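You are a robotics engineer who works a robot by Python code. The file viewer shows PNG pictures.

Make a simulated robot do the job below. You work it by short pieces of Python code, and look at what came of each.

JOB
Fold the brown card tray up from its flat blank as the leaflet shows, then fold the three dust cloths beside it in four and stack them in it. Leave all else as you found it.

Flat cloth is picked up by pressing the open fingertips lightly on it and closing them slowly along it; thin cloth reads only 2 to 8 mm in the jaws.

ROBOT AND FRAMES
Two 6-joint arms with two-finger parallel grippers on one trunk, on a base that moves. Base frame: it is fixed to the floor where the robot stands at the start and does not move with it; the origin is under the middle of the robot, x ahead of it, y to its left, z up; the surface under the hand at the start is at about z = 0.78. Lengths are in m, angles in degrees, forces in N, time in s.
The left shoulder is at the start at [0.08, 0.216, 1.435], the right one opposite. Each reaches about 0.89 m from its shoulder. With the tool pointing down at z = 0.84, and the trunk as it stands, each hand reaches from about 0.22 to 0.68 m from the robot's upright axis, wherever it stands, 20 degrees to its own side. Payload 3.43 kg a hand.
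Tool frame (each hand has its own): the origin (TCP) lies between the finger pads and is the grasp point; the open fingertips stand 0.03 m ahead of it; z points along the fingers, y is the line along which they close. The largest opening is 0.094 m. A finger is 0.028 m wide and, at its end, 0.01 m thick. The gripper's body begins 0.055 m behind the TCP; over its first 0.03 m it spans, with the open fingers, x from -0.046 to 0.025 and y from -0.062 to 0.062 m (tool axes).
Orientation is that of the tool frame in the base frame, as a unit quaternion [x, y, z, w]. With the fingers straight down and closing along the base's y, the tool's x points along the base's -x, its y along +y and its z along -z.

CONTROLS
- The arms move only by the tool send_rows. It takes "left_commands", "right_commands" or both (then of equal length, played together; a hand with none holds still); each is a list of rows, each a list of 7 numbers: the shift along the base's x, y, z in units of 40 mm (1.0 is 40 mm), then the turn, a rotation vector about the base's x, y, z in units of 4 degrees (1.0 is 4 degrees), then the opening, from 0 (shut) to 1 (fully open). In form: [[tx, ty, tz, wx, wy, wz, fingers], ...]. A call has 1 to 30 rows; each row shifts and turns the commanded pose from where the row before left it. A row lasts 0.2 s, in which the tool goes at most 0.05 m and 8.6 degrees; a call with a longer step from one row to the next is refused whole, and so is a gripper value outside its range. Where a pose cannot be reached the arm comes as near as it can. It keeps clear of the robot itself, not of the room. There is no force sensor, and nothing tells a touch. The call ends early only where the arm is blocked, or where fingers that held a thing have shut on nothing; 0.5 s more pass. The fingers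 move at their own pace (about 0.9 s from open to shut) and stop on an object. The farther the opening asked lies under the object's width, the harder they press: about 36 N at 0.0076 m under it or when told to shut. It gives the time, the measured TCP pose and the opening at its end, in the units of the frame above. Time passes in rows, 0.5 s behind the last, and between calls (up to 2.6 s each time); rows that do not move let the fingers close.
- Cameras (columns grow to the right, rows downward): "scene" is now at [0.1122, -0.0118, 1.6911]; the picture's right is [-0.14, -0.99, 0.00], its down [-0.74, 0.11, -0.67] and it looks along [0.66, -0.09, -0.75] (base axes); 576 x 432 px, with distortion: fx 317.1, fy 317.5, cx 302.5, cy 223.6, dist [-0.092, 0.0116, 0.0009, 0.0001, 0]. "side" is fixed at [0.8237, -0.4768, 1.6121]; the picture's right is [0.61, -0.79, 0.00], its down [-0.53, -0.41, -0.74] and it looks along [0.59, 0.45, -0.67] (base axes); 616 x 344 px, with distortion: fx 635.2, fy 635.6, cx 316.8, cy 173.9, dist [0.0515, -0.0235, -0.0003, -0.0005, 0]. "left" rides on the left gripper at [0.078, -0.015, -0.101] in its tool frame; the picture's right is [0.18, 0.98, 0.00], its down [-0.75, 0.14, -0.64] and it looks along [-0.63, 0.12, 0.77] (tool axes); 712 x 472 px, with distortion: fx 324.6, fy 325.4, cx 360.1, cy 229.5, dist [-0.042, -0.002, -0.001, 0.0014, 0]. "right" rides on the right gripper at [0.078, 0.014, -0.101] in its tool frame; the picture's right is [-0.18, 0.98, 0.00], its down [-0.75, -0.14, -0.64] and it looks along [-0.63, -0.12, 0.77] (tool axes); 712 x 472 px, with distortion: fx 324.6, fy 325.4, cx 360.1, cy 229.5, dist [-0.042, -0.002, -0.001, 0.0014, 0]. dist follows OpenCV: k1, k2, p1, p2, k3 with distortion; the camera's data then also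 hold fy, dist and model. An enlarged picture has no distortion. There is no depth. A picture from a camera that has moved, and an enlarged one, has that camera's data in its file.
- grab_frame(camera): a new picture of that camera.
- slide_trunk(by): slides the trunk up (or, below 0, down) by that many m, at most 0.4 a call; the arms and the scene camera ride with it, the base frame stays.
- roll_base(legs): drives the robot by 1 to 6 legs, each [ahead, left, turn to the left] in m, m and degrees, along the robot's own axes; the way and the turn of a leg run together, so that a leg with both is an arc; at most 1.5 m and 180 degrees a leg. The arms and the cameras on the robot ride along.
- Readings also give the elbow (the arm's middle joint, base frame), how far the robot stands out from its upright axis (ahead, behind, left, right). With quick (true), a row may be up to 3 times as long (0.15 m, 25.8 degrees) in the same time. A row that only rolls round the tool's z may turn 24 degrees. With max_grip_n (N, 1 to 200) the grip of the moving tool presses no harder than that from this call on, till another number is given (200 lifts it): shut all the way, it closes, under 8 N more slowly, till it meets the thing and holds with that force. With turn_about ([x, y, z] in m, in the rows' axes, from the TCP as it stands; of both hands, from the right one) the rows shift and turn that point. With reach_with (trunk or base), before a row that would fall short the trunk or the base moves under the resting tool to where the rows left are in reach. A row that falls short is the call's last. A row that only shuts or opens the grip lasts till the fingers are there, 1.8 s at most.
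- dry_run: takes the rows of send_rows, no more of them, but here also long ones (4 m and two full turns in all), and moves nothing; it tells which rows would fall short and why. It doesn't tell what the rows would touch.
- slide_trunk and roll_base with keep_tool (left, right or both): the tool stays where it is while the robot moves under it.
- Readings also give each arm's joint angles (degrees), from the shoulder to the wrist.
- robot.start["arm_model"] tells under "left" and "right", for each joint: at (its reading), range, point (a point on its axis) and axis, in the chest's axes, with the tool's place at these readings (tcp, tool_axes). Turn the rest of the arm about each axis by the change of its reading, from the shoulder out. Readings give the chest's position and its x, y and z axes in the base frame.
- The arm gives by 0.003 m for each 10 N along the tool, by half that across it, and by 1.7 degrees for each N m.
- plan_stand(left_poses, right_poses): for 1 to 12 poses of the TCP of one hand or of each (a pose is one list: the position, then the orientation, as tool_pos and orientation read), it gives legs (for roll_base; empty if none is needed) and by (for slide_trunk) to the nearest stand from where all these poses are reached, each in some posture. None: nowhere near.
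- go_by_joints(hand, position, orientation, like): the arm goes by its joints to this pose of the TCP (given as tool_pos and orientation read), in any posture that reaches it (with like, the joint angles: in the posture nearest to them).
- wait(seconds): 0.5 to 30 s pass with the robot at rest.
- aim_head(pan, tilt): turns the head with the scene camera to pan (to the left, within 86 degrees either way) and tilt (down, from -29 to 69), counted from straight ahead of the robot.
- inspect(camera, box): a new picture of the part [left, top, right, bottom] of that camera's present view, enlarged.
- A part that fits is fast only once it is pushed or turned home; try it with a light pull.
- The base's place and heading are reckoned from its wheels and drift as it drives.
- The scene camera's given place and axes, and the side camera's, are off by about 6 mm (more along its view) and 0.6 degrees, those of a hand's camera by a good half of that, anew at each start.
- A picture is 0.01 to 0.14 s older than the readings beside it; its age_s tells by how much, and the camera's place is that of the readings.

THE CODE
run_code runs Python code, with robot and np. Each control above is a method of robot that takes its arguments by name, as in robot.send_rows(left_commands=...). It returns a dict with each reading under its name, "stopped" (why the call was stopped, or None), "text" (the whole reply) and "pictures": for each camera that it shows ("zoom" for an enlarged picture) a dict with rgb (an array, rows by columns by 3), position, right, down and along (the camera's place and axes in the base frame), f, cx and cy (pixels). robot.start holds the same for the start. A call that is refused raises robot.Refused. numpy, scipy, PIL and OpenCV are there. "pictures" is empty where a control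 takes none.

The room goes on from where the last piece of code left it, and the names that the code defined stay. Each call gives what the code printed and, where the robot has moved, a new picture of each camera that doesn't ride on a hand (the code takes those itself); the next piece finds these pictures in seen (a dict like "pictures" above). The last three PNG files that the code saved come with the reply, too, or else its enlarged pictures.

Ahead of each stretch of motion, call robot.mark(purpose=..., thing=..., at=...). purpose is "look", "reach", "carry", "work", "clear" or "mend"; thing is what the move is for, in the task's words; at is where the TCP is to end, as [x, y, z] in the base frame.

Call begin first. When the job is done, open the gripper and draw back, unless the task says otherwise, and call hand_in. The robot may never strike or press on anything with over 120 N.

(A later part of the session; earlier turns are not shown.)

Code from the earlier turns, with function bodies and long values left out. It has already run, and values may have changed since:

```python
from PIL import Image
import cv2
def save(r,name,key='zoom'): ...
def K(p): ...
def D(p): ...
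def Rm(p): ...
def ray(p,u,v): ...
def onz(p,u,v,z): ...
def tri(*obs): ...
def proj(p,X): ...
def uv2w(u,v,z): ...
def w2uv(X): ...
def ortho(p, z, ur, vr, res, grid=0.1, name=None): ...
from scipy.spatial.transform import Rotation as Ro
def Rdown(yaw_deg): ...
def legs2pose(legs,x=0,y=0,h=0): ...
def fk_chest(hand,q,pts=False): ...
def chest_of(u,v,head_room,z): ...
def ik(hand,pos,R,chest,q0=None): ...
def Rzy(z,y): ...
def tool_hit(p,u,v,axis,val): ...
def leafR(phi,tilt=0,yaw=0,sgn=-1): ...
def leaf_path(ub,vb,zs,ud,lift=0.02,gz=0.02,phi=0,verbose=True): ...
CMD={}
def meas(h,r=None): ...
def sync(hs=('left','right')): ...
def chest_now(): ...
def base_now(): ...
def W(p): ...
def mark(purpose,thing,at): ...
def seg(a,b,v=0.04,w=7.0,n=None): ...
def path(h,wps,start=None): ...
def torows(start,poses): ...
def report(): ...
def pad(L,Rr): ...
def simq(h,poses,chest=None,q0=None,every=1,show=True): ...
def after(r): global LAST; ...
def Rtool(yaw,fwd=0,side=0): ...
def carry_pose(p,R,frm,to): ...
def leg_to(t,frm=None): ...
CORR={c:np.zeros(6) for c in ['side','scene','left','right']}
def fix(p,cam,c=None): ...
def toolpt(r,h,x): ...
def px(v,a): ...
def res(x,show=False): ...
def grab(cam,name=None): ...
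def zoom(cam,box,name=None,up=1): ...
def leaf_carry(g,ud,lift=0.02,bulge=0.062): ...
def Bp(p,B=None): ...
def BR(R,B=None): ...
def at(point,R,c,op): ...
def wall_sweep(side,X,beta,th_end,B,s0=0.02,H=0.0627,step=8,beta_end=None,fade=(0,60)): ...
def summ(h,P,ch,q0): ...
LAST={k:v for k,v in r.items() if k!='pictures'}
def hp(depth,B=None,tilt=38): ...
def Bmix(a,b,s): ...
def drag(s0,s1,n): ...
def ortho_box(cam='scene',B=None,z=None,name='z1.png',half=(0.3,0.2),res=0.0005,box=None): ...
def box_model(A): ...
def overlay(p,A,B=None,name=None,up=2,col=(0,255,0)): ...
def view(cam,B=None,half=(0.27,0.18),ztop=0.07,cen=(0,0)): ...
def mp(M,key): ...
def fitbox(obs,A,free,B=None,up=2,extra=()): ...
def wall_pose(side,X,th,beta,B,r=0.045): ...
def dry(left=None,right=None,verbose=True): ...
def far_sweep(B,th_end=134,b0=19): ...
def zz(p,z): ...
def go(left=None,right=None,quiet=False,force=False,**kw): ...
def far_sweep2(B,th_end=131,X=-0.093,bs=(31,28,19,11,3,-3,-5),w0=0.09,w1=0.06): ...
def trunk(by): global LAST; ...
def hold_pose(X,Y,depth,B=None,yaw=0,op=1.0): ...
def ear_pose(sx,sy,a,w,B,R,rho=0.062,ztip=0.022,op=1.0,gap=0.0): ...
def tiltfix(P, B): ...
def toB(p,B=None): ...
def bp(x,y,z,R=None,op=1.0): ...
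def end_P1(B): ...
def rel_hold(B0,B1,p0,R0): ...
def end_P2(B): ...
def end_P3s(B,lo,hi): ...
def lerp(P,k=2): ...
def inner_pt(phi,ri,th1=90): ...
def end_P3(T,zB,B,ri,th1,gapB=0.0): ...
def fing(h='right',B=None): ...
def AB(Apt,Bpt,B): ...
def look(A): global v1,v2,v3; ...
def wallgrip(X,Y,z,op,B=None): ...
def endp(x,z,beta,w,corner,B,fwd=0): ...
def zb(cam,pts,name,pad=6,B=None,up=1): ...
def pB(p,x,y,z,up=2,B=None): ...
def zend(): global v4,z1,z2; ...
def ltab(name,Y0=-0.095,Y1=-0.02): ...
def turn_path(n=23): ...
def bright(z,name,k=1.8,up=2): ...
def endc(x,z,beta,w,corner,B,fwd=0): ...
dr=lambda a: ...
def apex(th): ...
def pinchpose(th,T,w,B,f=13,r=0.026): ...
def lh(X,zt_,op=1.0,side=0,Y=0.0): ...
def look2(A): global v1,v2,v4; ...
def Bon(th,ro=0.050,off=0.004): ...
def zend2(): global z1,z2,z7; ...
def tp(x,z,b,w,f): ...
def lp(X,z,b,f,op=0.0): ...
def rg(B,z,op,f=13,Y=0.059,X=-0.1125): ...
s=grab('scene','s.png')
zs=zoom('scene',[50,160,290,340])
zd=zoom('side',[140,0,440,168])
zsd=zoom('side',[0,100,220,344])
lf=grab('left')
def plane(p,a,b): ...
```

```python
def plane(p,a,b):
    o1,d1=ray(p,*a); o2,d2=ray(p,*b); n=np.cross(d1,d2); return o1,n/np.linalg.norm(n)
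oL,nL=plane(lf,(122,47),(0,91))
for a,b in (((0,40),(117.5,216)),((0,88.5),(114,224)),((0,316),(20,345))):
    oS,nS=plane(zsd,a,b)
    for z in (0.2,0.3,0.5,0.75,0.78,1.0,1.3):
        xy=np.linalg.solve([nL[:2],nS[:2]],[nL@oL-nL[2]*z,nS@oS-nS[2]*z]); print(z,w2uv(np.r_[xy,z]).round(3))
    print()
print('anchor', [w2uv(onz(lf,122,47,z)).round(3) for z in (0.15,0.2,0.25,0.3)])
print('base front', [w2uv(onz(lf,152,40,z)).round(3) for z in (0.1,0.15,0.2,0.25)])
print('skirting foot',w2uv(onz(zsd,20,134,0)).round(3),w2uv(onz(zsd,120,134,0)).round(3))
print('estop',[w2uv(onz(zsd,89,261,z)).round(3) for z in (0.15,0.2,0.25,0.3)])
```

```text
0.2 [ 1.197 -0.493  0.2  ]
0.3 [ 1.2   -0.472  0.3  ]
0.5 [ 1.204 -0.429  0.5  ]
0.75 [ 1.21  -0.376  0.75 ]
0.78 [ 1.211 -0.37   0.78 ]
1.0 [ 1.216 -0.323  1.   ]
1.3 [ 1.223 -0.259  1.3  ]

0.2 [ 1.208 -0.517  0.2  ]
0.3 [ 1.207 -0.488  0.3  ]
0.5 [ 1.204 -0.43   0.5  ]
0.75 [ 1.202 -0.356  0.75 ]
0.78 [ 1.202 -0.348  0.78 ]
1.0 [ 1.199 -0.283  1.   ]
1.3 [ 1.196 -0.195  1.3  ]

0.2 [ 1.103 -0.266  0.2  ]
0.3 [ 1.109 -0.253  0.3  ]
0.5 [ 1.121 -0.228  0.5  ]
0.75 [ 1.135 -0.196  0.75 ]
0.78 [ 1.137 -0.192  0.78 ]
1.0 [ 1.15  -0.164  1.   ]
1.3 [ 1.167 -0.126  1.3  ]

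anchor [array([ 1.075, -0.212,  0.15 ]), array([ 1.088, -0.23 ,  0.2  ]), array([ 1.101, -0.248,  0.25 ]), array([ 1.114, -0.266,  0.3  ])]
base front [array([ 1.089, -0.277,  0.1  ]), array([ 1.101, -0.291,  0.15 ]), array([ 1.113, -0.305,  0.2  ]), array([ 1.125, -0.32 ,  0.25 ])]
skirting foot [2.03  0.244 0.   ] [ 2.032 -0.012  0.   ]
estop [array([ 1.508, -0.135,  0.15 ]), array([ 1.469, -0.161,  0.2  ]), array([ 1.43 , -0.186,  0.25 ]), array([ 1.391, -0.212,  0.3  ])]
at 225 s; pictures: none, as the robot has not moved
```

```python
LEAFP=np.array([[u_,-0.49+(-0.645+0.49)*s_,0.782+(1.044-0.782)*s_] for u_ in np.linspace(1.035,1.456,43) for s_ in np.linspace(0,1,31)]+[[u_,v_,0.785] for u_ in np.linspace(1.035,1.456,22) for v_ in np.linspace(-0.49,-0.687,11)]+[[u_,-0.645+(-0.675+0.645)*s_,1.04-0.255*s_] for u_ in (1.12,1.245,1.37) for s_ in np.linspace(0,1,20)])
def segd(a,b,X):
    d=b-a; t=np.clip((X-a)@d/(d@d+1e-12),0,1); return np.linalg.norm(X-a-t[:,None]*d,axis=1).min()
def handpts(h,pose):
    p,R,op=pose; s=-1 if h=='left' else 1; w=op*0.047
    T=[[x,y,z] for x in (-0.046,0.025) for y in (-0.062,0,0.062) for z in (-0.055,-0.085)]+[[x,y,-0.13] for x in (-0.046,0.035) for y in (-0.05,0.05)]
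    T+=[[x,s*0.015+y,z] for x,z in ((0.062,-0.114),(0.094,-0.088),(0.112,-0.110),(0.080,-0.136)) for y in (-0.022,0.022)]
    T+=[[x,sg*(w+t),z] for x in (-0.014,0.014) for sg in (-1,1) for t,z in ((0,0.03),(0.01,0.03),(0.02,0.0),(0.02,-0.05))]
    return p+R.apply(np.array(T))
def clear(h,pose,P):
    caps=[(P[1],P[3],0.06),(P[3],P[4],0.058),(P[4],P[5],0.045),(P[5],P[6],0.047)]
    cl=min(segd(a,b,LEAFP)-r for a,b,r in caps); H=handpts(h,pose)
    cl=min(cl,np.min(np.linalg.norm(H[:,None]-LEAFP[None],axis=2)))
    wl=min(min(2.045-max(a[0],b[0])-r for a,b,r in caps),2.045-H[:,0].max())
    wb=min(min(min(a[1],b[1])+1.09-r for a,b,r in caps),H[:,1].min()+1.09)
    return cl,wl,wb
def chk(h,Ps,ch,q0=None,tag=''):
    o=simq(h,Ps,ch,q0,show=False); Q=np.array([x[0] for x in o]); C=np.array([clear(h,p,x[3]) for p,x in zip(Ps,o)])
    print(tag,h,'err %.1f'%max(x[1] for x in o),' '.join('j%d %d..%d'%(j+1,Q[:,j].min(),Q[:,j].max()) for j in (0,1,3,4,5,6)),'| leaflet %.3f wallU %.3f wallV %.3f'%tuple(C.min(0))); return o
ZB=0.8105
def key(ch):
    for tag,h,pp in [('cream',"left",[([1.782,-0.629,ZB],Rtool(-90)),([1.782,-0.629,ZB+0.13],Rtool(-90)),([1.782,-0.75,ZB],Rtool(-90,-30))]),
      ('cream','right',[([1.602,-0.629,ZB],Rtool(90)),([1.602,-0.629,ZB+0.13],Rtool(90)),([1.602,-0.75,ZB],Rtool(90,-30))]),
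      ('cream2','right',[([1.69,-0.69,ZB],Rtool(0)),([1.69,-0.69,ZB+0.19],Rtool(0))]),
      ('green','left',[([1.70,-0.932,ZB],Rtool(-90)),([1.70,-0.932,ZB+0.13],Rtool(-90))]),
      ('green','right',[([1.52,-0.932,ZB],Rtool(90)),([1.52,-0.932,ZB+0.13],Rtool(90))]),
      ('red','left',[([1.97,-0.91,ZB],Rtool(-90,0,20)),([1.95,-0.91,ZB+0.13],Rtool(-90,0,20))]),
      ('red','right',[([1.80,-0.91,ZB],Rtool(90,0,15)),([1.78,-0.91,ZB+0.13],Rtool(90,0,15))]),
      ('tray','right',[([1.41,-0.88,ZB+0.19],Rtool(0)),([1.41,-0.88,ZB+0.11],Rtool(0)),([1.35,-0.88,ZB+0.05],Rtool(0)),([1.29,-0.88,ZB+0.005],Rtool(0))])]:
        chk(h,[(np.array(a,float),b,0.45) for a,b in pp],ch,[0,30,0,80,0,-100,-90 if h=='left' else 0],tag)
for z in (1.35,1.42,1.48):
    print('== chest',z); key(chest_of(1.68,-0.32,-90,z))
```

```text
== chest 1.35
cream left err 19.1 j1 -26..-14 j2 -15..17 j4 71..137 j5 0..8 j6 -114..-100 j7 -73..-63 | leaflet 0.279 wallU 0.061 wallV 0.193
cream right err 16.0 j1 -30..-16 j2 -13..19 j4 69..135 j5 0..9 j6 -114..-101 j7 -70..-59 | leaflet 0.013 wallU 0.395 wallV 0.192
cream2 right err 33.4 j1 -37..-37 j2 1..2 j4 99..127 j5 0..0 j6 -114..-101 j7 37..37 | leaflet 0.066 wallU 0.293 wallV 0.353
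green left err 0.0 j1 -20..-20 j2 38..38 j4 43..68 j5 0..0 j6 -107..-82 j7 -69..-69 | leaflet 0.271 wallU 0.089 wallV 0.096
green right err 0.0 j1 -5..-5 j2 31..32 j4 57..78 j5 0..0 j6 -111..-88 j7 -84..-84 | leaflet -0.024 wallU 0.478 wallV 0.096
red left err 0.0 j1 -1..0 j2 26..27 j4 63..84 j5 -21..-19 j6 -111..-89 j7 -96..-90 | leaflet 0.374 wallU 0.007 wallV 0.118
red right err 0.0 j1 -28..-27 j2 39..45 j4 30..65 j5 13..14 j6 -97..-68 j7 -65..-60 | leaflet 0.076 wallU 0.215 wallV 0.118
tray right err 25.6 j1 6..19 j2 23..25 j4 67..100 j5 0..0 j6 -114..-93 j7 -19..-6 | leaflet -0.056 wallU 0.521 wallV 0.163
== chest 1.42
cream left err 0.0 j1 -26..-14 j2 -15..21 j4 55..126 j5 0..7 j6 -112..-88 j7 -75..-63 | leaflet 0.279 wallU 0.062 wallV 0.191
cream right err 0.0 j1 -30..-16 j2 -13..22 j4 53..124 j5 0..8 j6 -112..-88 j7 -73..-59 | leaflet 0.023 wallU 0.396 wallV 0.191
cream2 right err 13.6 j1 -37..-37 j2 2..3 j4 86..117 j5 0..0 j6 -114..-88 j7 37..37 | leaflet 0.082 wallU 0.293 wallV 0.353
green left err 7.6 j1 -20..-20 j2 36..48 j4 12..58 j5 0..0 j6 -95..-59 j7 -69..-69 | leaflet 0.280 wallU 0.089 wallV 0.096
green right err 0.0 j1 -5..-5 j2 30..36 j4 34..69 j5 0..0 j6 -99..-71 j7 -84..-84 | leaflet 0.026 wallU 0.478 wallV 0.096
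red left err 0.0 j1 -1..0 j2 25..30 j4 43..74 j5 -20..-20 j6 -100..-74 j7 -92..-84 | leaflet 0.377 wallU 0.007 wallV 0.118
red right err 19.6 j1 -29..-27 j2 38..48 j4 12..54 j5 13..15 j6 -85..-50 j7 -69..-62 | leaflet 0.112 wallU 0.215 wallV 0.118
tray right err 0.6 j1 6..19 j2 21..28 j4 49..91 j5 0..0 j6 -114..-78 j7 -19..-6 | leaflet -0.030 wallU 0.521 wallV 0.163
== chest 1.48
cream left err 0.0 j1 -26..-14 j2 -15..30 j4 27..116 j5 0..7 j6 -100..-77 j7 -78..-63 | leaflet 0.279 wallU 0.061 wallV 0.191
cream right err 0.0 j1 -30..-16 j2 -13..34 j4 19..115 j5 0..8 j6 -101..-78 j7 -76..-59 | leaflet 0.036 wallU 0.396 wallV 0.191
cream2 right err 0.0 j1 -37..-37 j2 3..4 j4 72..108 j5 0..0 j6 -112..-77 j7 37..37 | leaflet 0.097 wallU 0.293 wallV 0.353
green left err 32.3 j1 -20..-20 j2 38..43 j4 12..43 j5 0..0 j6 -82..-49 j7 -69..-69 | leaflet 0.281 wallU 0.089 wallV 0.096
green right err 16.1 j1 -5..-5 j2 31..42 j4 12..57 j5 0..0 j6 -88..-51 j7 -84..-84 | leaflet 0.073 wallU 0.478 wallV 0.096
red left err 9.2 j1 -1..0 j2 26..40 j4 12..63 j5 -24..-19 j6 -90..-53 j7 -88..-76 | leaflet 0.385 wallU 0.007 wallV 0.118
red right err 47.5 j1 -29..-27 j2 41..43 j4 12..37 j5 13..16 j6 -72..-41 j7 -70..-66 | leaflet 0.157 wallU 0.215 wallV 0.118
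tray right err 2.2 j1 6..19 j2 21..42 j4 12..83 j5 0..0 j6 -105..-54 j7 -19..-6 | leaflet 0.017 wallU 0.521 wallV 0.163
at 225 s; pictures: none, as the robot has not moved
```

```python
def ev(h,pp,ch):
    o=simq(h,[(np.array(a,float),b,0.45) for a,b in pp],ch,[0,30,0,80,0,-100,-90 if h=='left' else 0],show=False); Q=np.array([x[0] for x in o])
    C=np.array([clear(h,(np.array(p[0],float),p[1],0.45),x[3]) for p,x in zip(pp,o)])
    ok=max(x[1] for x in o)<0.3 and Q[:,3].min()>18 and Q[:,5].min()>-113.5
    return ok,C.min(0)
for bu,bv,hd in ((1.68,-0.32,-90),(1.70,-0.32,-90),(1.70,-0.29,-90),(1.68,-0.29,-90),(1.70,-0.31,-95),(1.70,-0.31,-85)):
    out=[]
    for lean in (0,8,15):
        best=None
        for z in np.arange(1.40,1.51,0.012):
            ok,c=ev('right',[([1.45,-0.88,ZB+0.19],Rtool(0,lean)),([1.36,-0.88,ZB+0.19],Rtool(0,lean)),([1.28,-0.88,ZB+0.115],Rtool(0,lean)),([1.35,-0.88,ZB+0.05],Rtool(0,lean)),([1.40,-0.88,ZB+0.005],Rtool(0,lean))],chest_of(bu,bv,hd,z))
            if ok and (best is None or c[0]>best[1]): best=(round(z,3),round(c[0],3))
        out.append(('tray',lean,best))
    best=None
    for z in np.arange(1.30,1.51,0.012):
        ch=chest_of(bu,bv,hd,z)
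        ok,c=ev('right',[([1.525,-0.932,ZB],Rtool(90)),([1.525,-0.932,ZB+0.05],Rtool(90))],ch); ok2,c2=ev('left',[([1.695,-0.932,ZB],Rtool(-90,0,-8))],ch)
        if ok and ok2 and (best is None or c[0]>best[1]): best=(round(z,3),round(c[0],3))
    out.append(('green',best))
    best=None
    for z in np.arange(1.25,1.51,0.012):
        ch=chest_of(bu,bv,hd,z)
        ok,c=ev('right',[([1.80,-0.91,ZB],Rtool(90,0,10))],ch); ok2,c2=ev('left',[([1.965,-0.91,ZB],Rtool(90,0,5))],ch)
        if ok and ok2: best=(round(z,3),round(c[0],3),round(c2[1],3))
    out.append(('red',best))
    print(bu,bv,hd,[[float(y) if isinstance(y,np.floating) else y for y in x] for x in out])
```

```text
1.68 -0.32 -90 [['tray', 0, (np.float64(1.496), np.float64(0.032))], ['tray', 8, (np.float64(1.508), np.float64(0.019))], ['tray', 15, (np.float64(1.508), np.float64(0.004))], ['green', (np.float64(1.396), np.float64(0.002))], ['red', (np.float64(1.346), np.float64(0.122), np.float64(0.039))]]
1.7 -0.32 -90 [['tray', 0, (np.float64(1.496), np.float64(0.036))], ['tray', 8, (np.float64(1.508), np.float64(0.022))], ['tray', 15, (np.float64(1.508), np.float64(0.005))], ['green', (np.float64(1.396), np.float64(0.008))], ['red', (np.float64(1.358), np.float64(0.128), np.float64(0.039))]]
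1.7 -0.29 -90 [['tray', 0, (np.float64(1.46), np.float64(0.021))], ['tray', 8, (np.float64(1.484), np.float64(0.017))], ['tray', 15, (np.float64(1.508), np.float64(0.028))], ['green', (np.float64(1.348), np.float64(-0.004))], ['red', (np.float64(1.322), np.float64(0.137), np.float64(0.039))]]
1.68 -0.29 -90 [['tray', 0, (np.float64(1.46), np.float64(0.017))], ['tray', 8, (np.float64(1.496), np.float64(0.027))], ['tray', 15, (np.float64(1.508), np.float64(0.024))], ['green', (np.float64(1.36), np.float64(-0.004))], ['red', (np.float64(1.298), np.float64(0.114), np.float64(0.039))]]
1.7 -0.31 -95 [['tray', 0, (np.float64(1.46), np.float64(0.019))], ['tray', 8, (np.float64(1.496), np.float64(0.028))], ['tray', 15, (np.float64(1.508), np.float64(0.026))], ['green', (np.float64(1.396), np.float64(0.026))], ['red', None]]
1.7 -0.31 -85 [['tray', 0, (np.float64(1.496), np.float64(0.033))], ['tray', 8, (np.float64(1.508), np.float64(0.017))], ['tray', 15, (np.float64(1.508), np.float64(0.002))], ['green', (np.float64(1.348), np.float64(-0.007))], ['red', (np.float64(1.382), np.float64(0.145), np.float64(0.039))]]
at 225 s; pictures: none, as the robot has not moved
```

```python
def on_u(oS,nS,u_,z):
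    # point of the plane with room u and z
    a=uv2w(u_,0.,z); b=uv2w(u_,1.,z); t=(nS@oS-nS@a)/(nS@(b-a)); return t
for a,b in (((0,40),(117.5,216)),((0,88.5),(114,224))):
    oS,nS=plane(zsd,a,b)
    for uu in (1.268,1.35,1.40,1.43):
        print(uu,[ (z,round(float(on_u(oS,nS,uu,z)),3)) for z in (0.29,0.5,0.78,1.0,1.3)])
    print()
im=cv2.resize(lf['rgb'],None,fx=1.5,fy=1.5)
for X in ([1.268,-0.43,0.4],[1.268,-0.335,0.78],[1.268,-0.28,1.0],[1.268,-0.1135,0.29],[1.43,-0.25,0.29]):
    print(X,proj(lf,uv2w(*X)[None]).round(0))
zoom('left',[0,0,200,132],'z1.png',1.5); zoom('side',[0,150,120,260],'z2.png',2);
```

```text
1.268 [(0.29, -0.419), (0.5, -0.378), (0.78, -0.324), (1.0, -0.281), (1.3, -0.223)]
1.35 [(0.29, -0.353), (0.5, -0.313), (0.78, -0.258), (1.0, -0.215), (1.3, -0.157)]
1.4 [(0.29, -0.313), (0.5, -0.273), (0.78, -0.218), (1.0, -0.176), (1.3, -0.117)]
1.43 [(0.29, -0.289), (0.5, -0.249), (0.78, -0.194), (1.0, -0.152), (1.3, -0.093)]

1.268 [(0.29, -0.433), (0.5, -0.37), (0.78, -0.285), (1.0, -0.218), (1.3, -0.127)]
1.35 [(0.29, -0.356), (0.5, -0.292), (0.78, -0.208), (1.0, -0.141), (1.3, -0.05)]
1.4 [(0.29, -0.309), (0.5, -0.245), (0.78, -0.161), (1.0, -0.094), (1.3, -0.003)]
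1.43 [(0.29, -0.281), (0.5, -0.217), (0.78, -0.132), (1.0, -0.066), (1.3, 0.025)]

[1.268, -0.43, 0.4] [[181. -17.]]
[1.268, -0.335, 0.78] [[5. 8.]]
[1.268, -0.28, 1.0] [[-10000. -10000.]]
[1.268, -0.1135, 0.29] [[ 28. -42.]]
[1.43, -0.25, 0.29] [[  83. -135.]]
at 225 s; pictures: z1.png, z2.png
```

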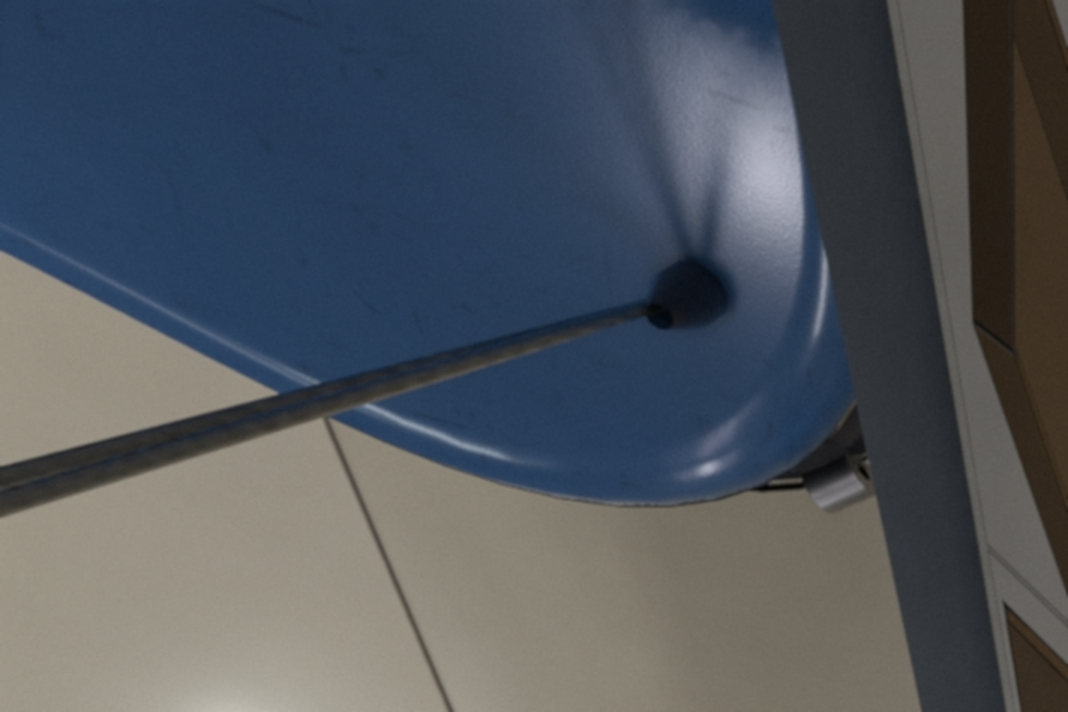

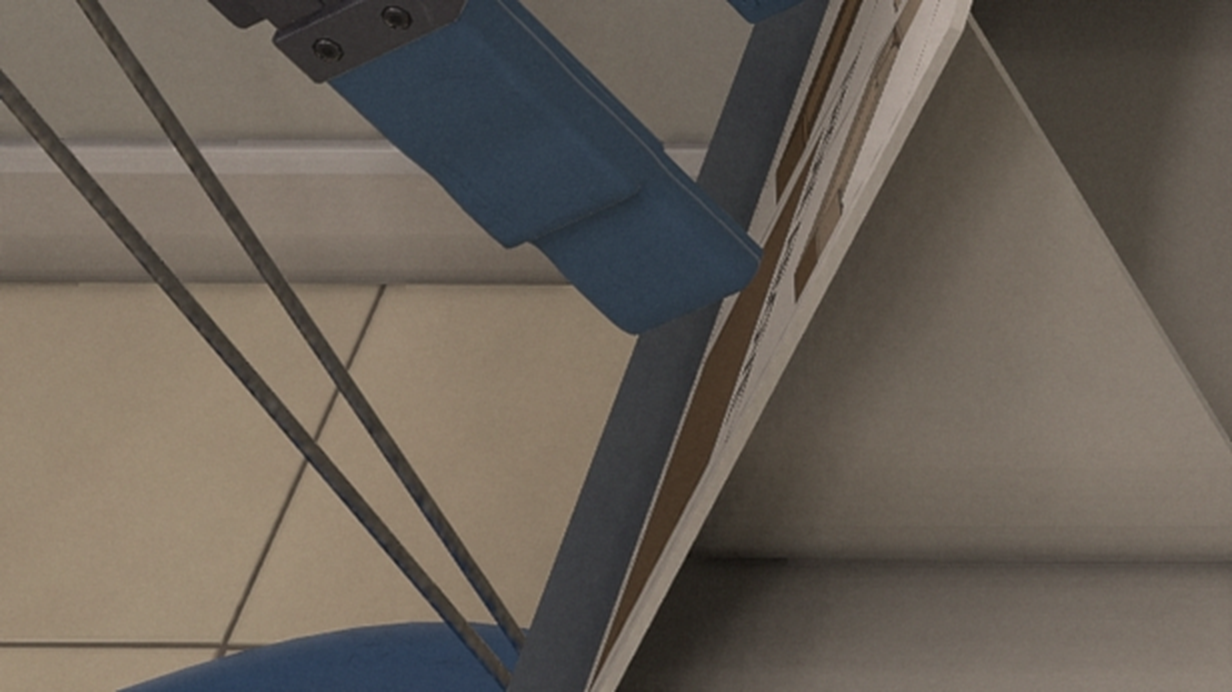

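```python
print('left leg foot',w2uv(onz(s,160,357,0.0)).round(3))
ch=chest_of(1.69,-0.33,-90,1.508)
for lean in (0,5):
  for z in (1.49,1.508):
    print(lean,z,ev('right',[([1.45,-0.88,ZB+0.19],Rtool(0,lean)),([1.36,-0.88,ZB+0.19],Rtool(0,lean)),([1.28,-0.88,ZB+0.115],Rtool(0,lean)),([1.35,-0.88,ZB+0.05],Rtool(0,lean)),([1.40,-0.88,ZB+0.005],Rtool(0,lean))],chest_of(1.69,-0.33,-90,z)))
for z in (1.40,1.42,1.44):
    ch=chest_of(1.69,-0.33,-90,z)
    print(z,ev('right',[([1.525,-0.932,ZB],Rtool(90,0,-8)),([1.525,-0.932,ZB+0.05],Rtool(90,0,-8))],ch),ev('left',[([1.695,-0.932,ZB],Rtool(-90,0,-12))],ch))
lg=leg_to([1.69,-0.33,-90]); print(lg)
```

```text
left leg foot [ 1.999 -0.508  0.   ]
0 1.49 (np.True_, array([0.022 , 0.5106, 0.163 ]))
0 1.508 (np.True_, array([0.04  , 0.5106, 0.163 ]))
5 1.49 (np.True_, array([0.0014, 0.5106, 0.169 ]))
5 1.508 (np.True_, array([0.0237, 0.5106, 0.169 ]))
1.4 (np.True_, array([0.0144, 0.4445, 0.096 ])) (np.True_, array([0.2891, 0.0794, 0.096 ]))
1.42 (np.True_, array([0.0286, 0.4445, 0.096 ])) (np.False_, array([0.2891, 0.0794, 0.096 ]))
1.44 (np.True_, array([0.0452, 0.4445, 0.096 ])) (np.False_, array([0.2891, 0.0794, 0.096 ]))
[0.21432942881548583, 0.42294431165528684, 0.5999999999999943]
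at 225 s; pictures: none, as the robot has not moved
```

```python
mark('reach','cream dust cloth',[1.697,-0.845,1.12])
r=robot.roll_base(legs=[leg_to([1.69,-0.325,-90])]); print(r['stopped']); after(r); print(r['text'])
```

```text
None
base [  1.6861  -0.3172 -90.    ]
left [ 1.6929 -0.8313  1.1214] err mm [0. 0. 0.] deg 0.0 w 0.0581 q [-27.3, 19.9, 0.0, 103.2, -6.0, -112.4, -64.7]
right [ 1.3369 -0.8349  1.1393] err mm [0. 0. 0.] deg 0.0 w 0.0755 q [20.4, 9.2, 0.0, 118.5, 9.9, -101.1, -16.8]
t 228.3 chest z 1.5077 stopped None
t: 228.3
left_tool_pos: [1.8523, 0.3549, 1.1214]
left_orientation: [0.941, 0.321, 0.034, 0.098]
left_grip_width: 0.0581
left_joint angles: [-27.3, 19.9, 0.0, 103.2, -6.0, -112.4, -64.7]
left_elbow: [1.781, 0.671, 1.18]
right_tool_pos: [1.5702, 0.1378, 1.1393]
right_orientation: [0.43, 0.87, -0.107, 0.218]
right_grip_width: 0.0755
right_joint angles: [20.4, 9.2, 0.0, 118.5, 9.9, -101.1, -16.8]
right_elbow: [1.436, 0.478, 1.156]
trunk travel left (down, up): [-0.839, 0.001]
robot x, y, heading: [1.5375, 0.7614, -53.0]
stands out: [0.56, 0.39, 0.38, 0.4]
chest position: [1.5305, 0.7605, 1.5077]
chest axes: [[0.6009, -0.7993, 0.0007], [0.7993, 0.6009, 0.0022], [-0.0022, -0.0008, 1.0]]
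head pan, tilt: [-3.0, 57.9]
at 228 s; pictures: scene, side
```

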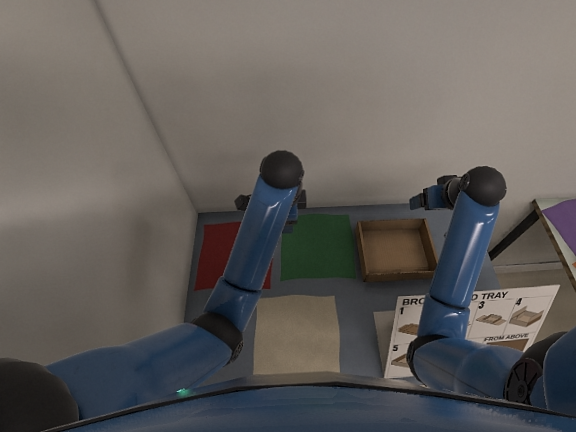

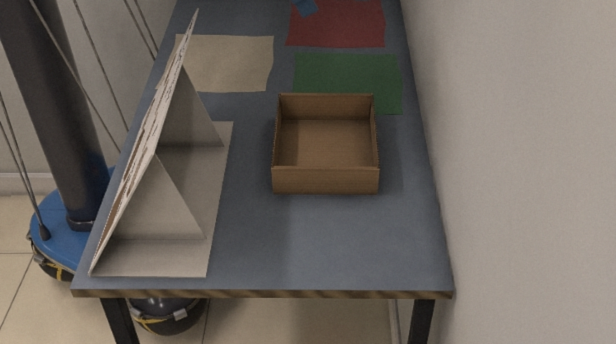

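```python
r=robot.grab_frame(camera='scene'); print([k for k in r.keys()]); print(r['text'][:600])
zs=zoom('scene',[180,195,450,397])
ortho(zs,0.781,(1.20,2.08),(-1.14,-0.42),0.0007,0.05,'z1.png')
zd=zoom('side',[140,0,440,200])
ortho(zd,0.781,(1.20,2.08),(-1.14,-0.42),0.0007,0.05,'z2.png');
```

```text
['stopped', 'text', 'taken', 'pictures']
taken
at 228 s; pictures: z1.png, z2.png
```

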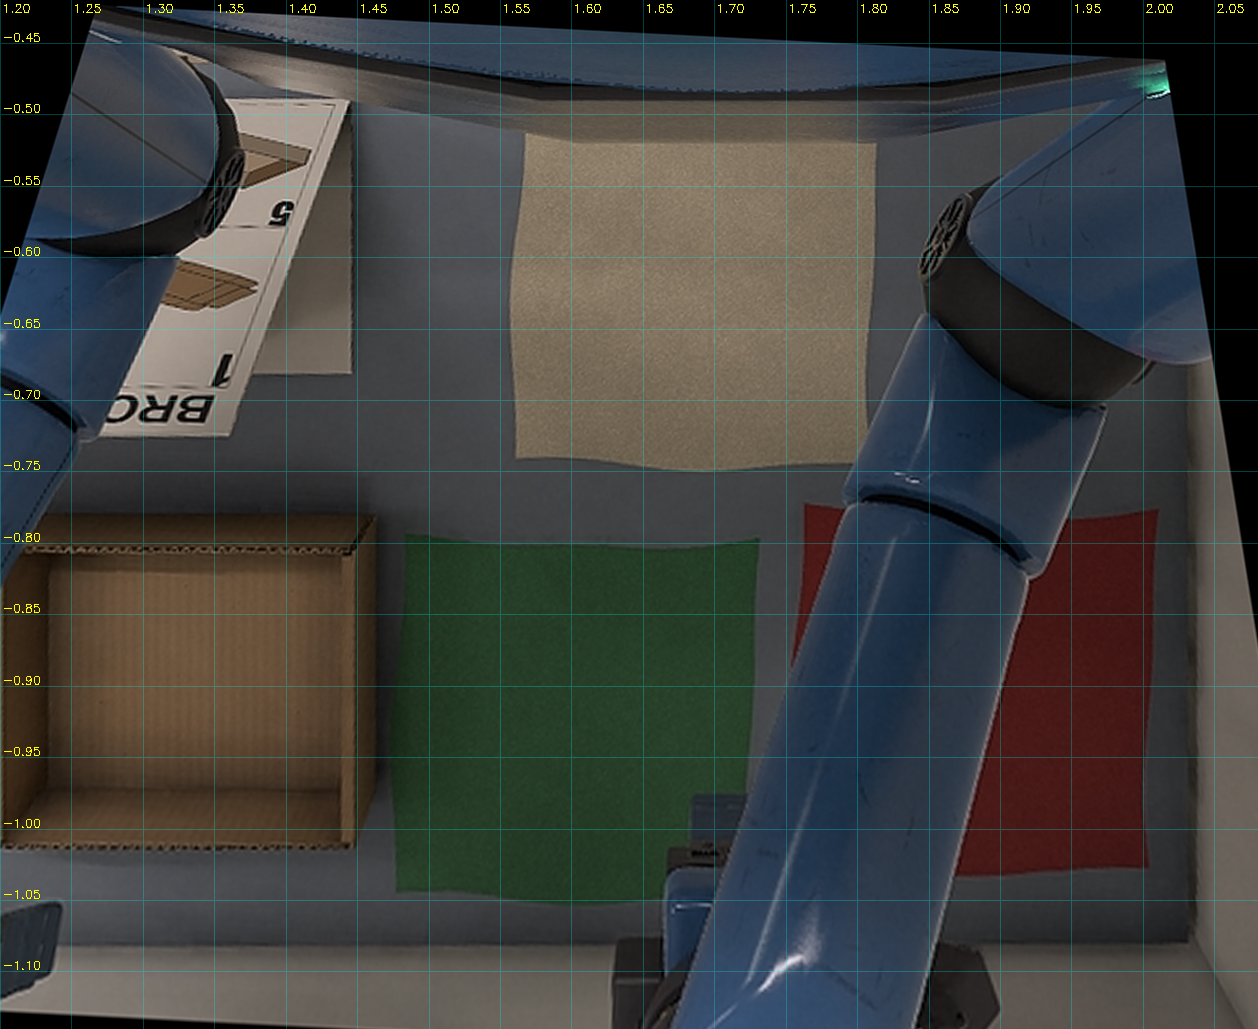

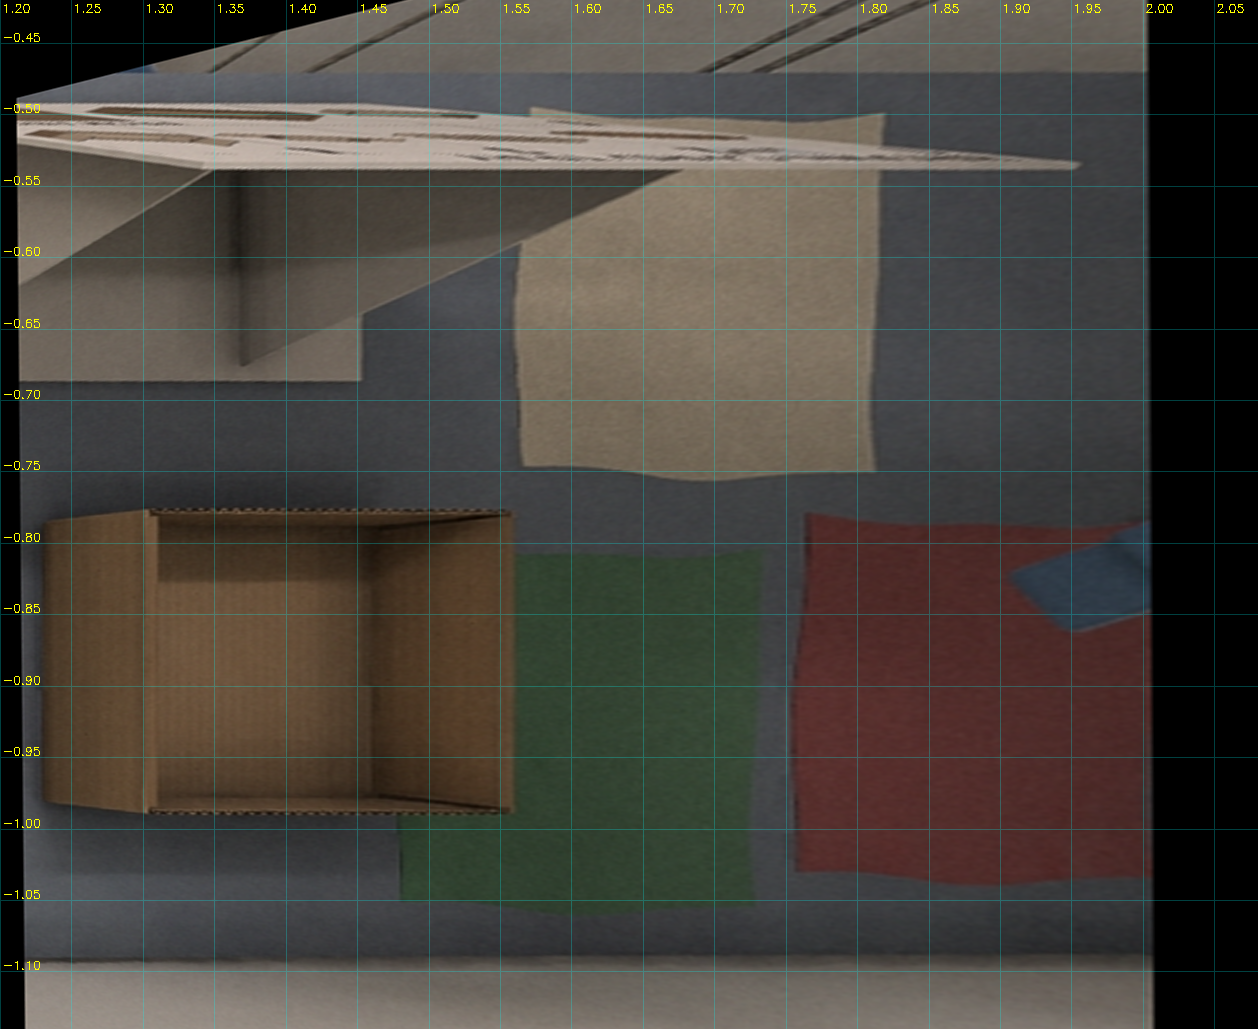

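```python
from scipy.interpolate import PchipInterpolator as _PC, CubicSpline as _CS
from scipy.spatial.transform import Slerp as _SL
LEAFP=LEAFP+[-0.009,0.004,0]
def flow(h,wps,v=0.042,w=7.8,n=None,start=None):
    """smooth path through (pos,R,opening) way points, evenly timed"""
    K=[start or CMD[h]]
    for p in wps: K.append((np.array(p[0],float),p[1] if p[1] is not None else K[-1][1],p[2] if p[2] is not None else K[-1][2]))
    d=[max(np.linalg.norm(b[0]-a[0])/v,np.degrees((b[1]*a[1].inv()).magnitude())/w,1e-3) for a,b in zip(K,K[1:])]
    t=np.r_[0,np.cumsum(d)]; f=_PC(t,np.array([k[0] for k in K])); sl_=_SL(t,Ro.concatenate([k[1] for k in K]))
    T=np.linspace(0,t[-1],600); X=f(T); Rr=sl_(T)
    c=np.r_[0,np.cumsum(np.maximum(np.linalg.norm(np.diff(X,axis=0),axis=1)/v,np.degrees((Rr[1:]*Rr[:-1].inv()).magnitude())/w)+1e-9)]
    N=max(n or 0,int(np.ceil(c[-1]-1e-6)),1); Ts=np.interp(np.linspace(0,c[-1],N+1)[1:],c,T); Ts[-1]=t[-1]
    return [(f(x),sl_(x),float(np.interp(x,t,[k[2] for k in K]))) for x in Ts]
def both(wl,wr,sl0=None,sr0=None,**k):
    n=max(len(flow('left',wl,start=sl0,**k)),len(flow('right',wr,start=sr0,**k)))
    return flow('left',wl,n=n,start=sl0,**k),flow('right',wr,n=n,start=sr0,**k)
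C=np.array([1.686,-0.624]); HW=0.088
PL,PR=both([([1.76,-0.70,1.0],Rtool(-90,8),0.5),([C[0]+HW,C[1],0.865],Rtool(-90),0.45)],
           [([1.50,-0.80,1.11],Rtool(35,20),0.7),([1.59,-0.70,1.0],Rtool(68,8),0.55),([C[0]-HW,C[1],0.865],Rtool(90),0.45)])
print(len(PL)); chk('left',PL,chest_now()); o=chk('right',PR,chest_now()); print(dry(PL,PR,False))
print([round(clear('right',p,x[3])[0],3) for p,x in zip(PR,o)])
```

```text
13
 left err 0.0 j1 -27..-25 j2 -13..15 j4 96..114 j5 -5..0 j6 -112..-82 j7 -65..-61 | leaflet 0.254 wallU 0.065 wallV 0.228
 right err 0.0 j1 -30..14 j2 -12..7 j4 95..122 j5 -3..6 j6 -106..-82 j7 -60..-19 | leaflet 0.037 wallU 0.389 wallV 0.226
True
[np.float64(0.099), np.float64(0.099), np.float64(0.1), np.float64(0.102), np.float64(0.105), np.float64(0.11), np.float64(0.103), np.float64(0.088), np.float64(0.072), np.float64(0.051), np.float64(0.037), np.float64(0.039), np.float64(0.041)]
at 228 s; pictures: scene, side
```

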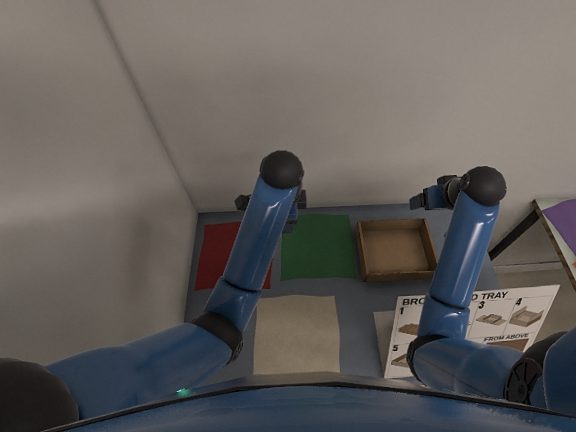

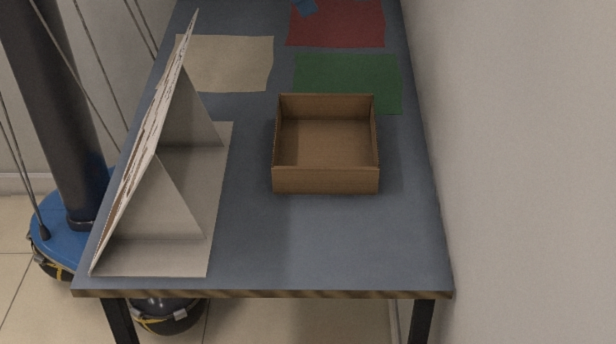

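```python
mark('reach','cream dust cloth',[C[0]+HW,C[1],0.811])
go(PL,PR)
print(LAST['text'])
lf=grab('left'); rt=grab('right'); zs=zoom('scene',[180,195,450,397])
a=ortho(lf,0.781,(1.50,1.88),(-0.82,-0.44),0.0006,0.05); b=ortho(rt,0.781,(1.50,1.88),(-0.82,-0.44),0.0006,0.05)
Image.fromarray(np.hstack([a,b])).save('z1.png')
ortho(zs,0.781,(1.20,2.08),(-1.14,-0.42),0.0007,0.05,'z2.png');
Image.fromarray(np.hstack([lf['rgb'],rt['rgb']])).save('z3.png')
```

```text
left [ 1.7737 -0.6285  0.8646] err mm [-0.3 -4.5 -0.4] deg 0.4 w 0.0425 q [-28.1, -13.6, 0.0, 96.4, -0.1, -82.7, -61.6]
right [ 1.6003 -0.6252  0.8653] err mm [ 2.3 -1.2  0.3] deg 0.0 w 0.0414 q [-30.8, -13.1, 0.0, 96.2, -0.2, -83.1, -59.2]
t 232.4 chest z 1.5078 stopped None
t: 232.4
left_tool_pos: [1.7948, 0.5655, 0.8646]
left_orientation: [0.947, 0.32, 0.002, -0.001]
left_grip_width: 0.0425
left_joint angles: [-28.1, -13.6, 0.0, 96.4, -0.1, -82.7, -61.6]
left_elbow: [1.747, 0.876, 1.147]
right_tool_pos: [1.6543, 0.4638, 0.8653]
right_orientation: [-0.317, 0.948, 0.0, 0.0]
right_grip_width: 0.0414
right_joint angles: [-30.8, -13.1, 0.0, 96.2, -0.2, -83.1, -59.2]
right_elbow: [1.367, 0.586, 1.147]
left joints allow a turn about the tool's z of: [110.0, -230.0]
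right joints allow a turn about the tool's z of: [230.0, -110.0]
trunk travel left (down, up): [-0.839, 0.001]
robot x, y, heading: [1.5379, 0.7615, -53.0]
stands out: [0.36, 0.39, 0.38, 0.37]
chest position: [1.5335, 0.7557, 1.5078]
chest axes: [[0.601, -0.7992, -0.0032], [0.7992, 0.601, 0.0029], [-0.0003, -0.0043, 1.0]]
head pan, tilt: [-3.0, 57.9]
at 232 s; pictures: scene, side, z1.png, z2.png, z3.png
```

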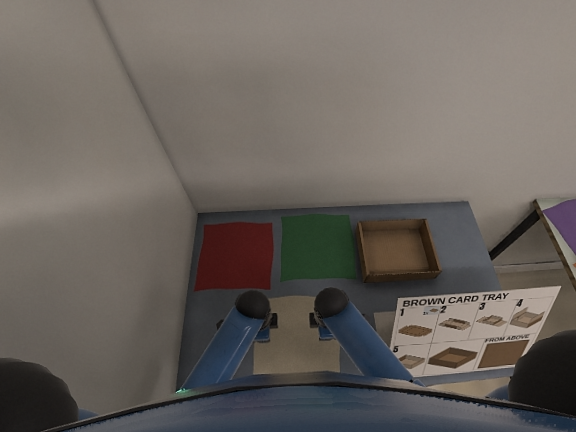

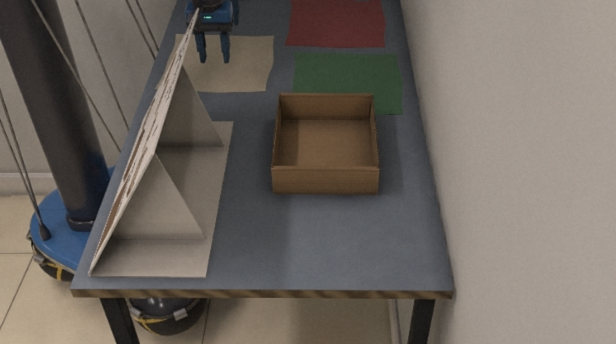

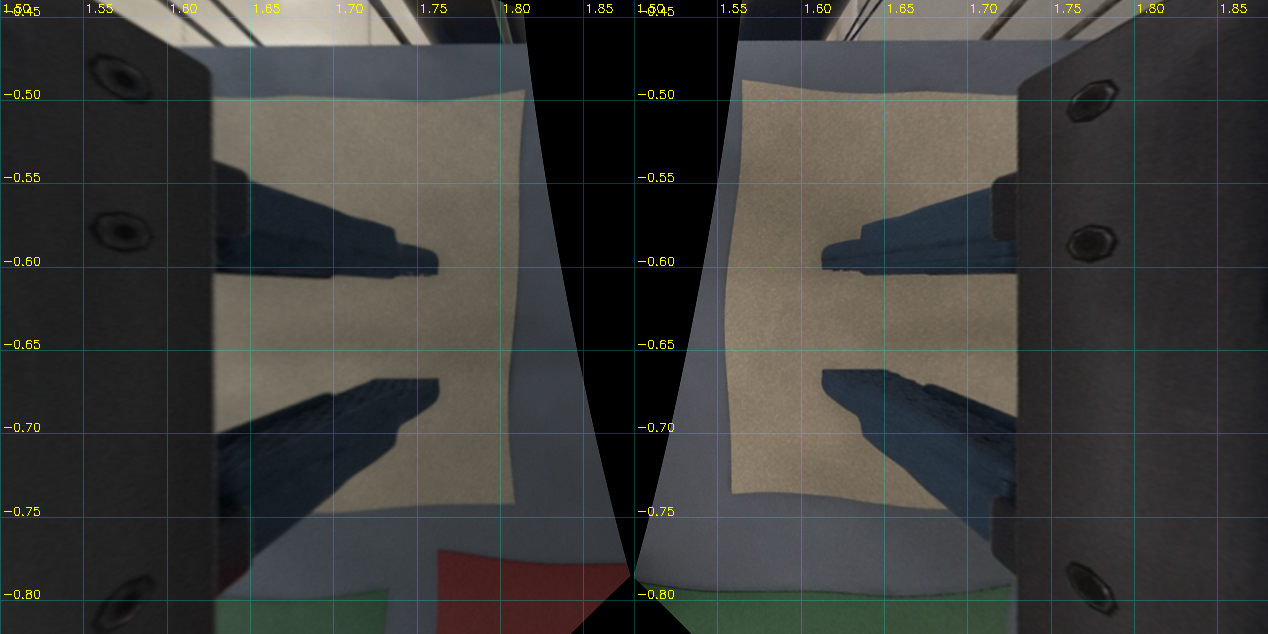

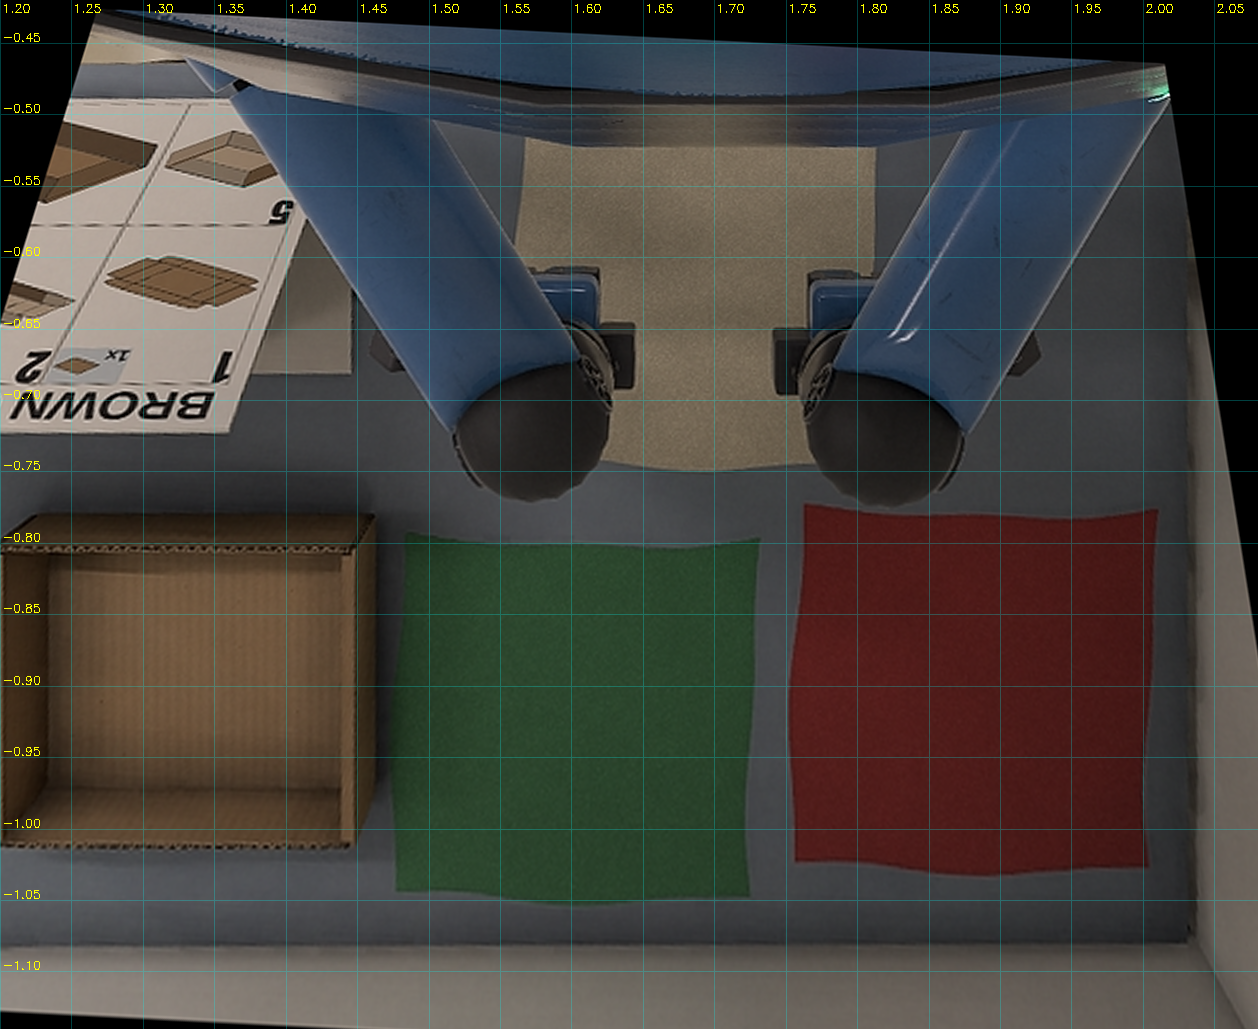

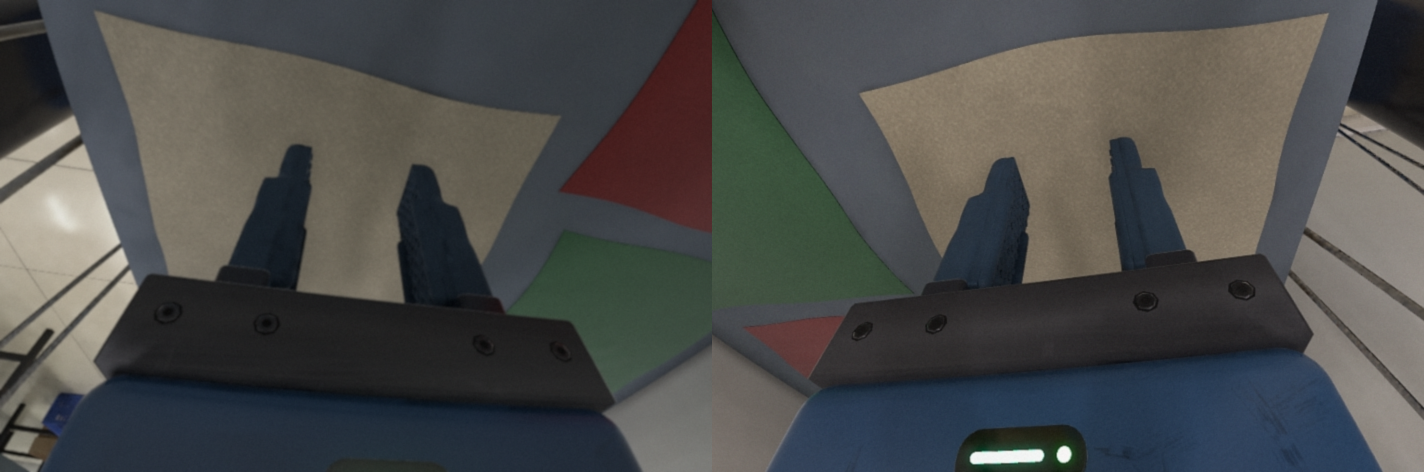

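```python
sync(); 
GL=np.array([1.770,-0.620,0.810]); GR=np.array([1.594,-0.615,0.810]); RL=Rtool(-90-1.3); RR=Rtool(90-1.3)
def down(g,R,op,h): return path(h,[(g+[0,0,0.018],R,op,0.035),(g+[0,0,0.005],R,op,0.015),(g,R,op,0.01)])
def shut(g,R,op,n=7): return [(g,R,op*(1-k/n)) for k in range(1,n+1)]+[(g,R,0.0)]
DL=down(GL,RL,0.45,'left'); DR=down(GR,RR,0.45,'right'); print(len(DL),len(DR))
go(DL+[DL[-1]]+shut(GL,RL,0.45),DR+[DR[-1]]+shut(GR,RR,0.45))
def hands(name='z1.png'):
    lf=grab('left'); rt=grab('right'); Image.fromarray(np.hstack([lf['rgb'],rt['rgb']])).save(name); return lf,rt
hands(); zoom('side',[150,0,330,101],'z2.png',2);
```

```text
4 4
left [ 1.7726 -0.6162  0.8113] err mm [2.6 3.8 1.3] deg 0.3 w 0.0019 q [-29.5, -11.9, 0.0, 84.7, 0.2, -72.4, -61.9]
right [ 1.5944 -0.6144  0.811 ] err mm [0.4 0.6 1. ] deg 0.2 w 0.0 q [-29.9, -11.9, 0.0, 84.6, 0.1, -72.8, -59.1]
t 238.8 chest z 1.5078 stopped None
at 239 s; pictures: scene, side, z1.png, z2.png
```

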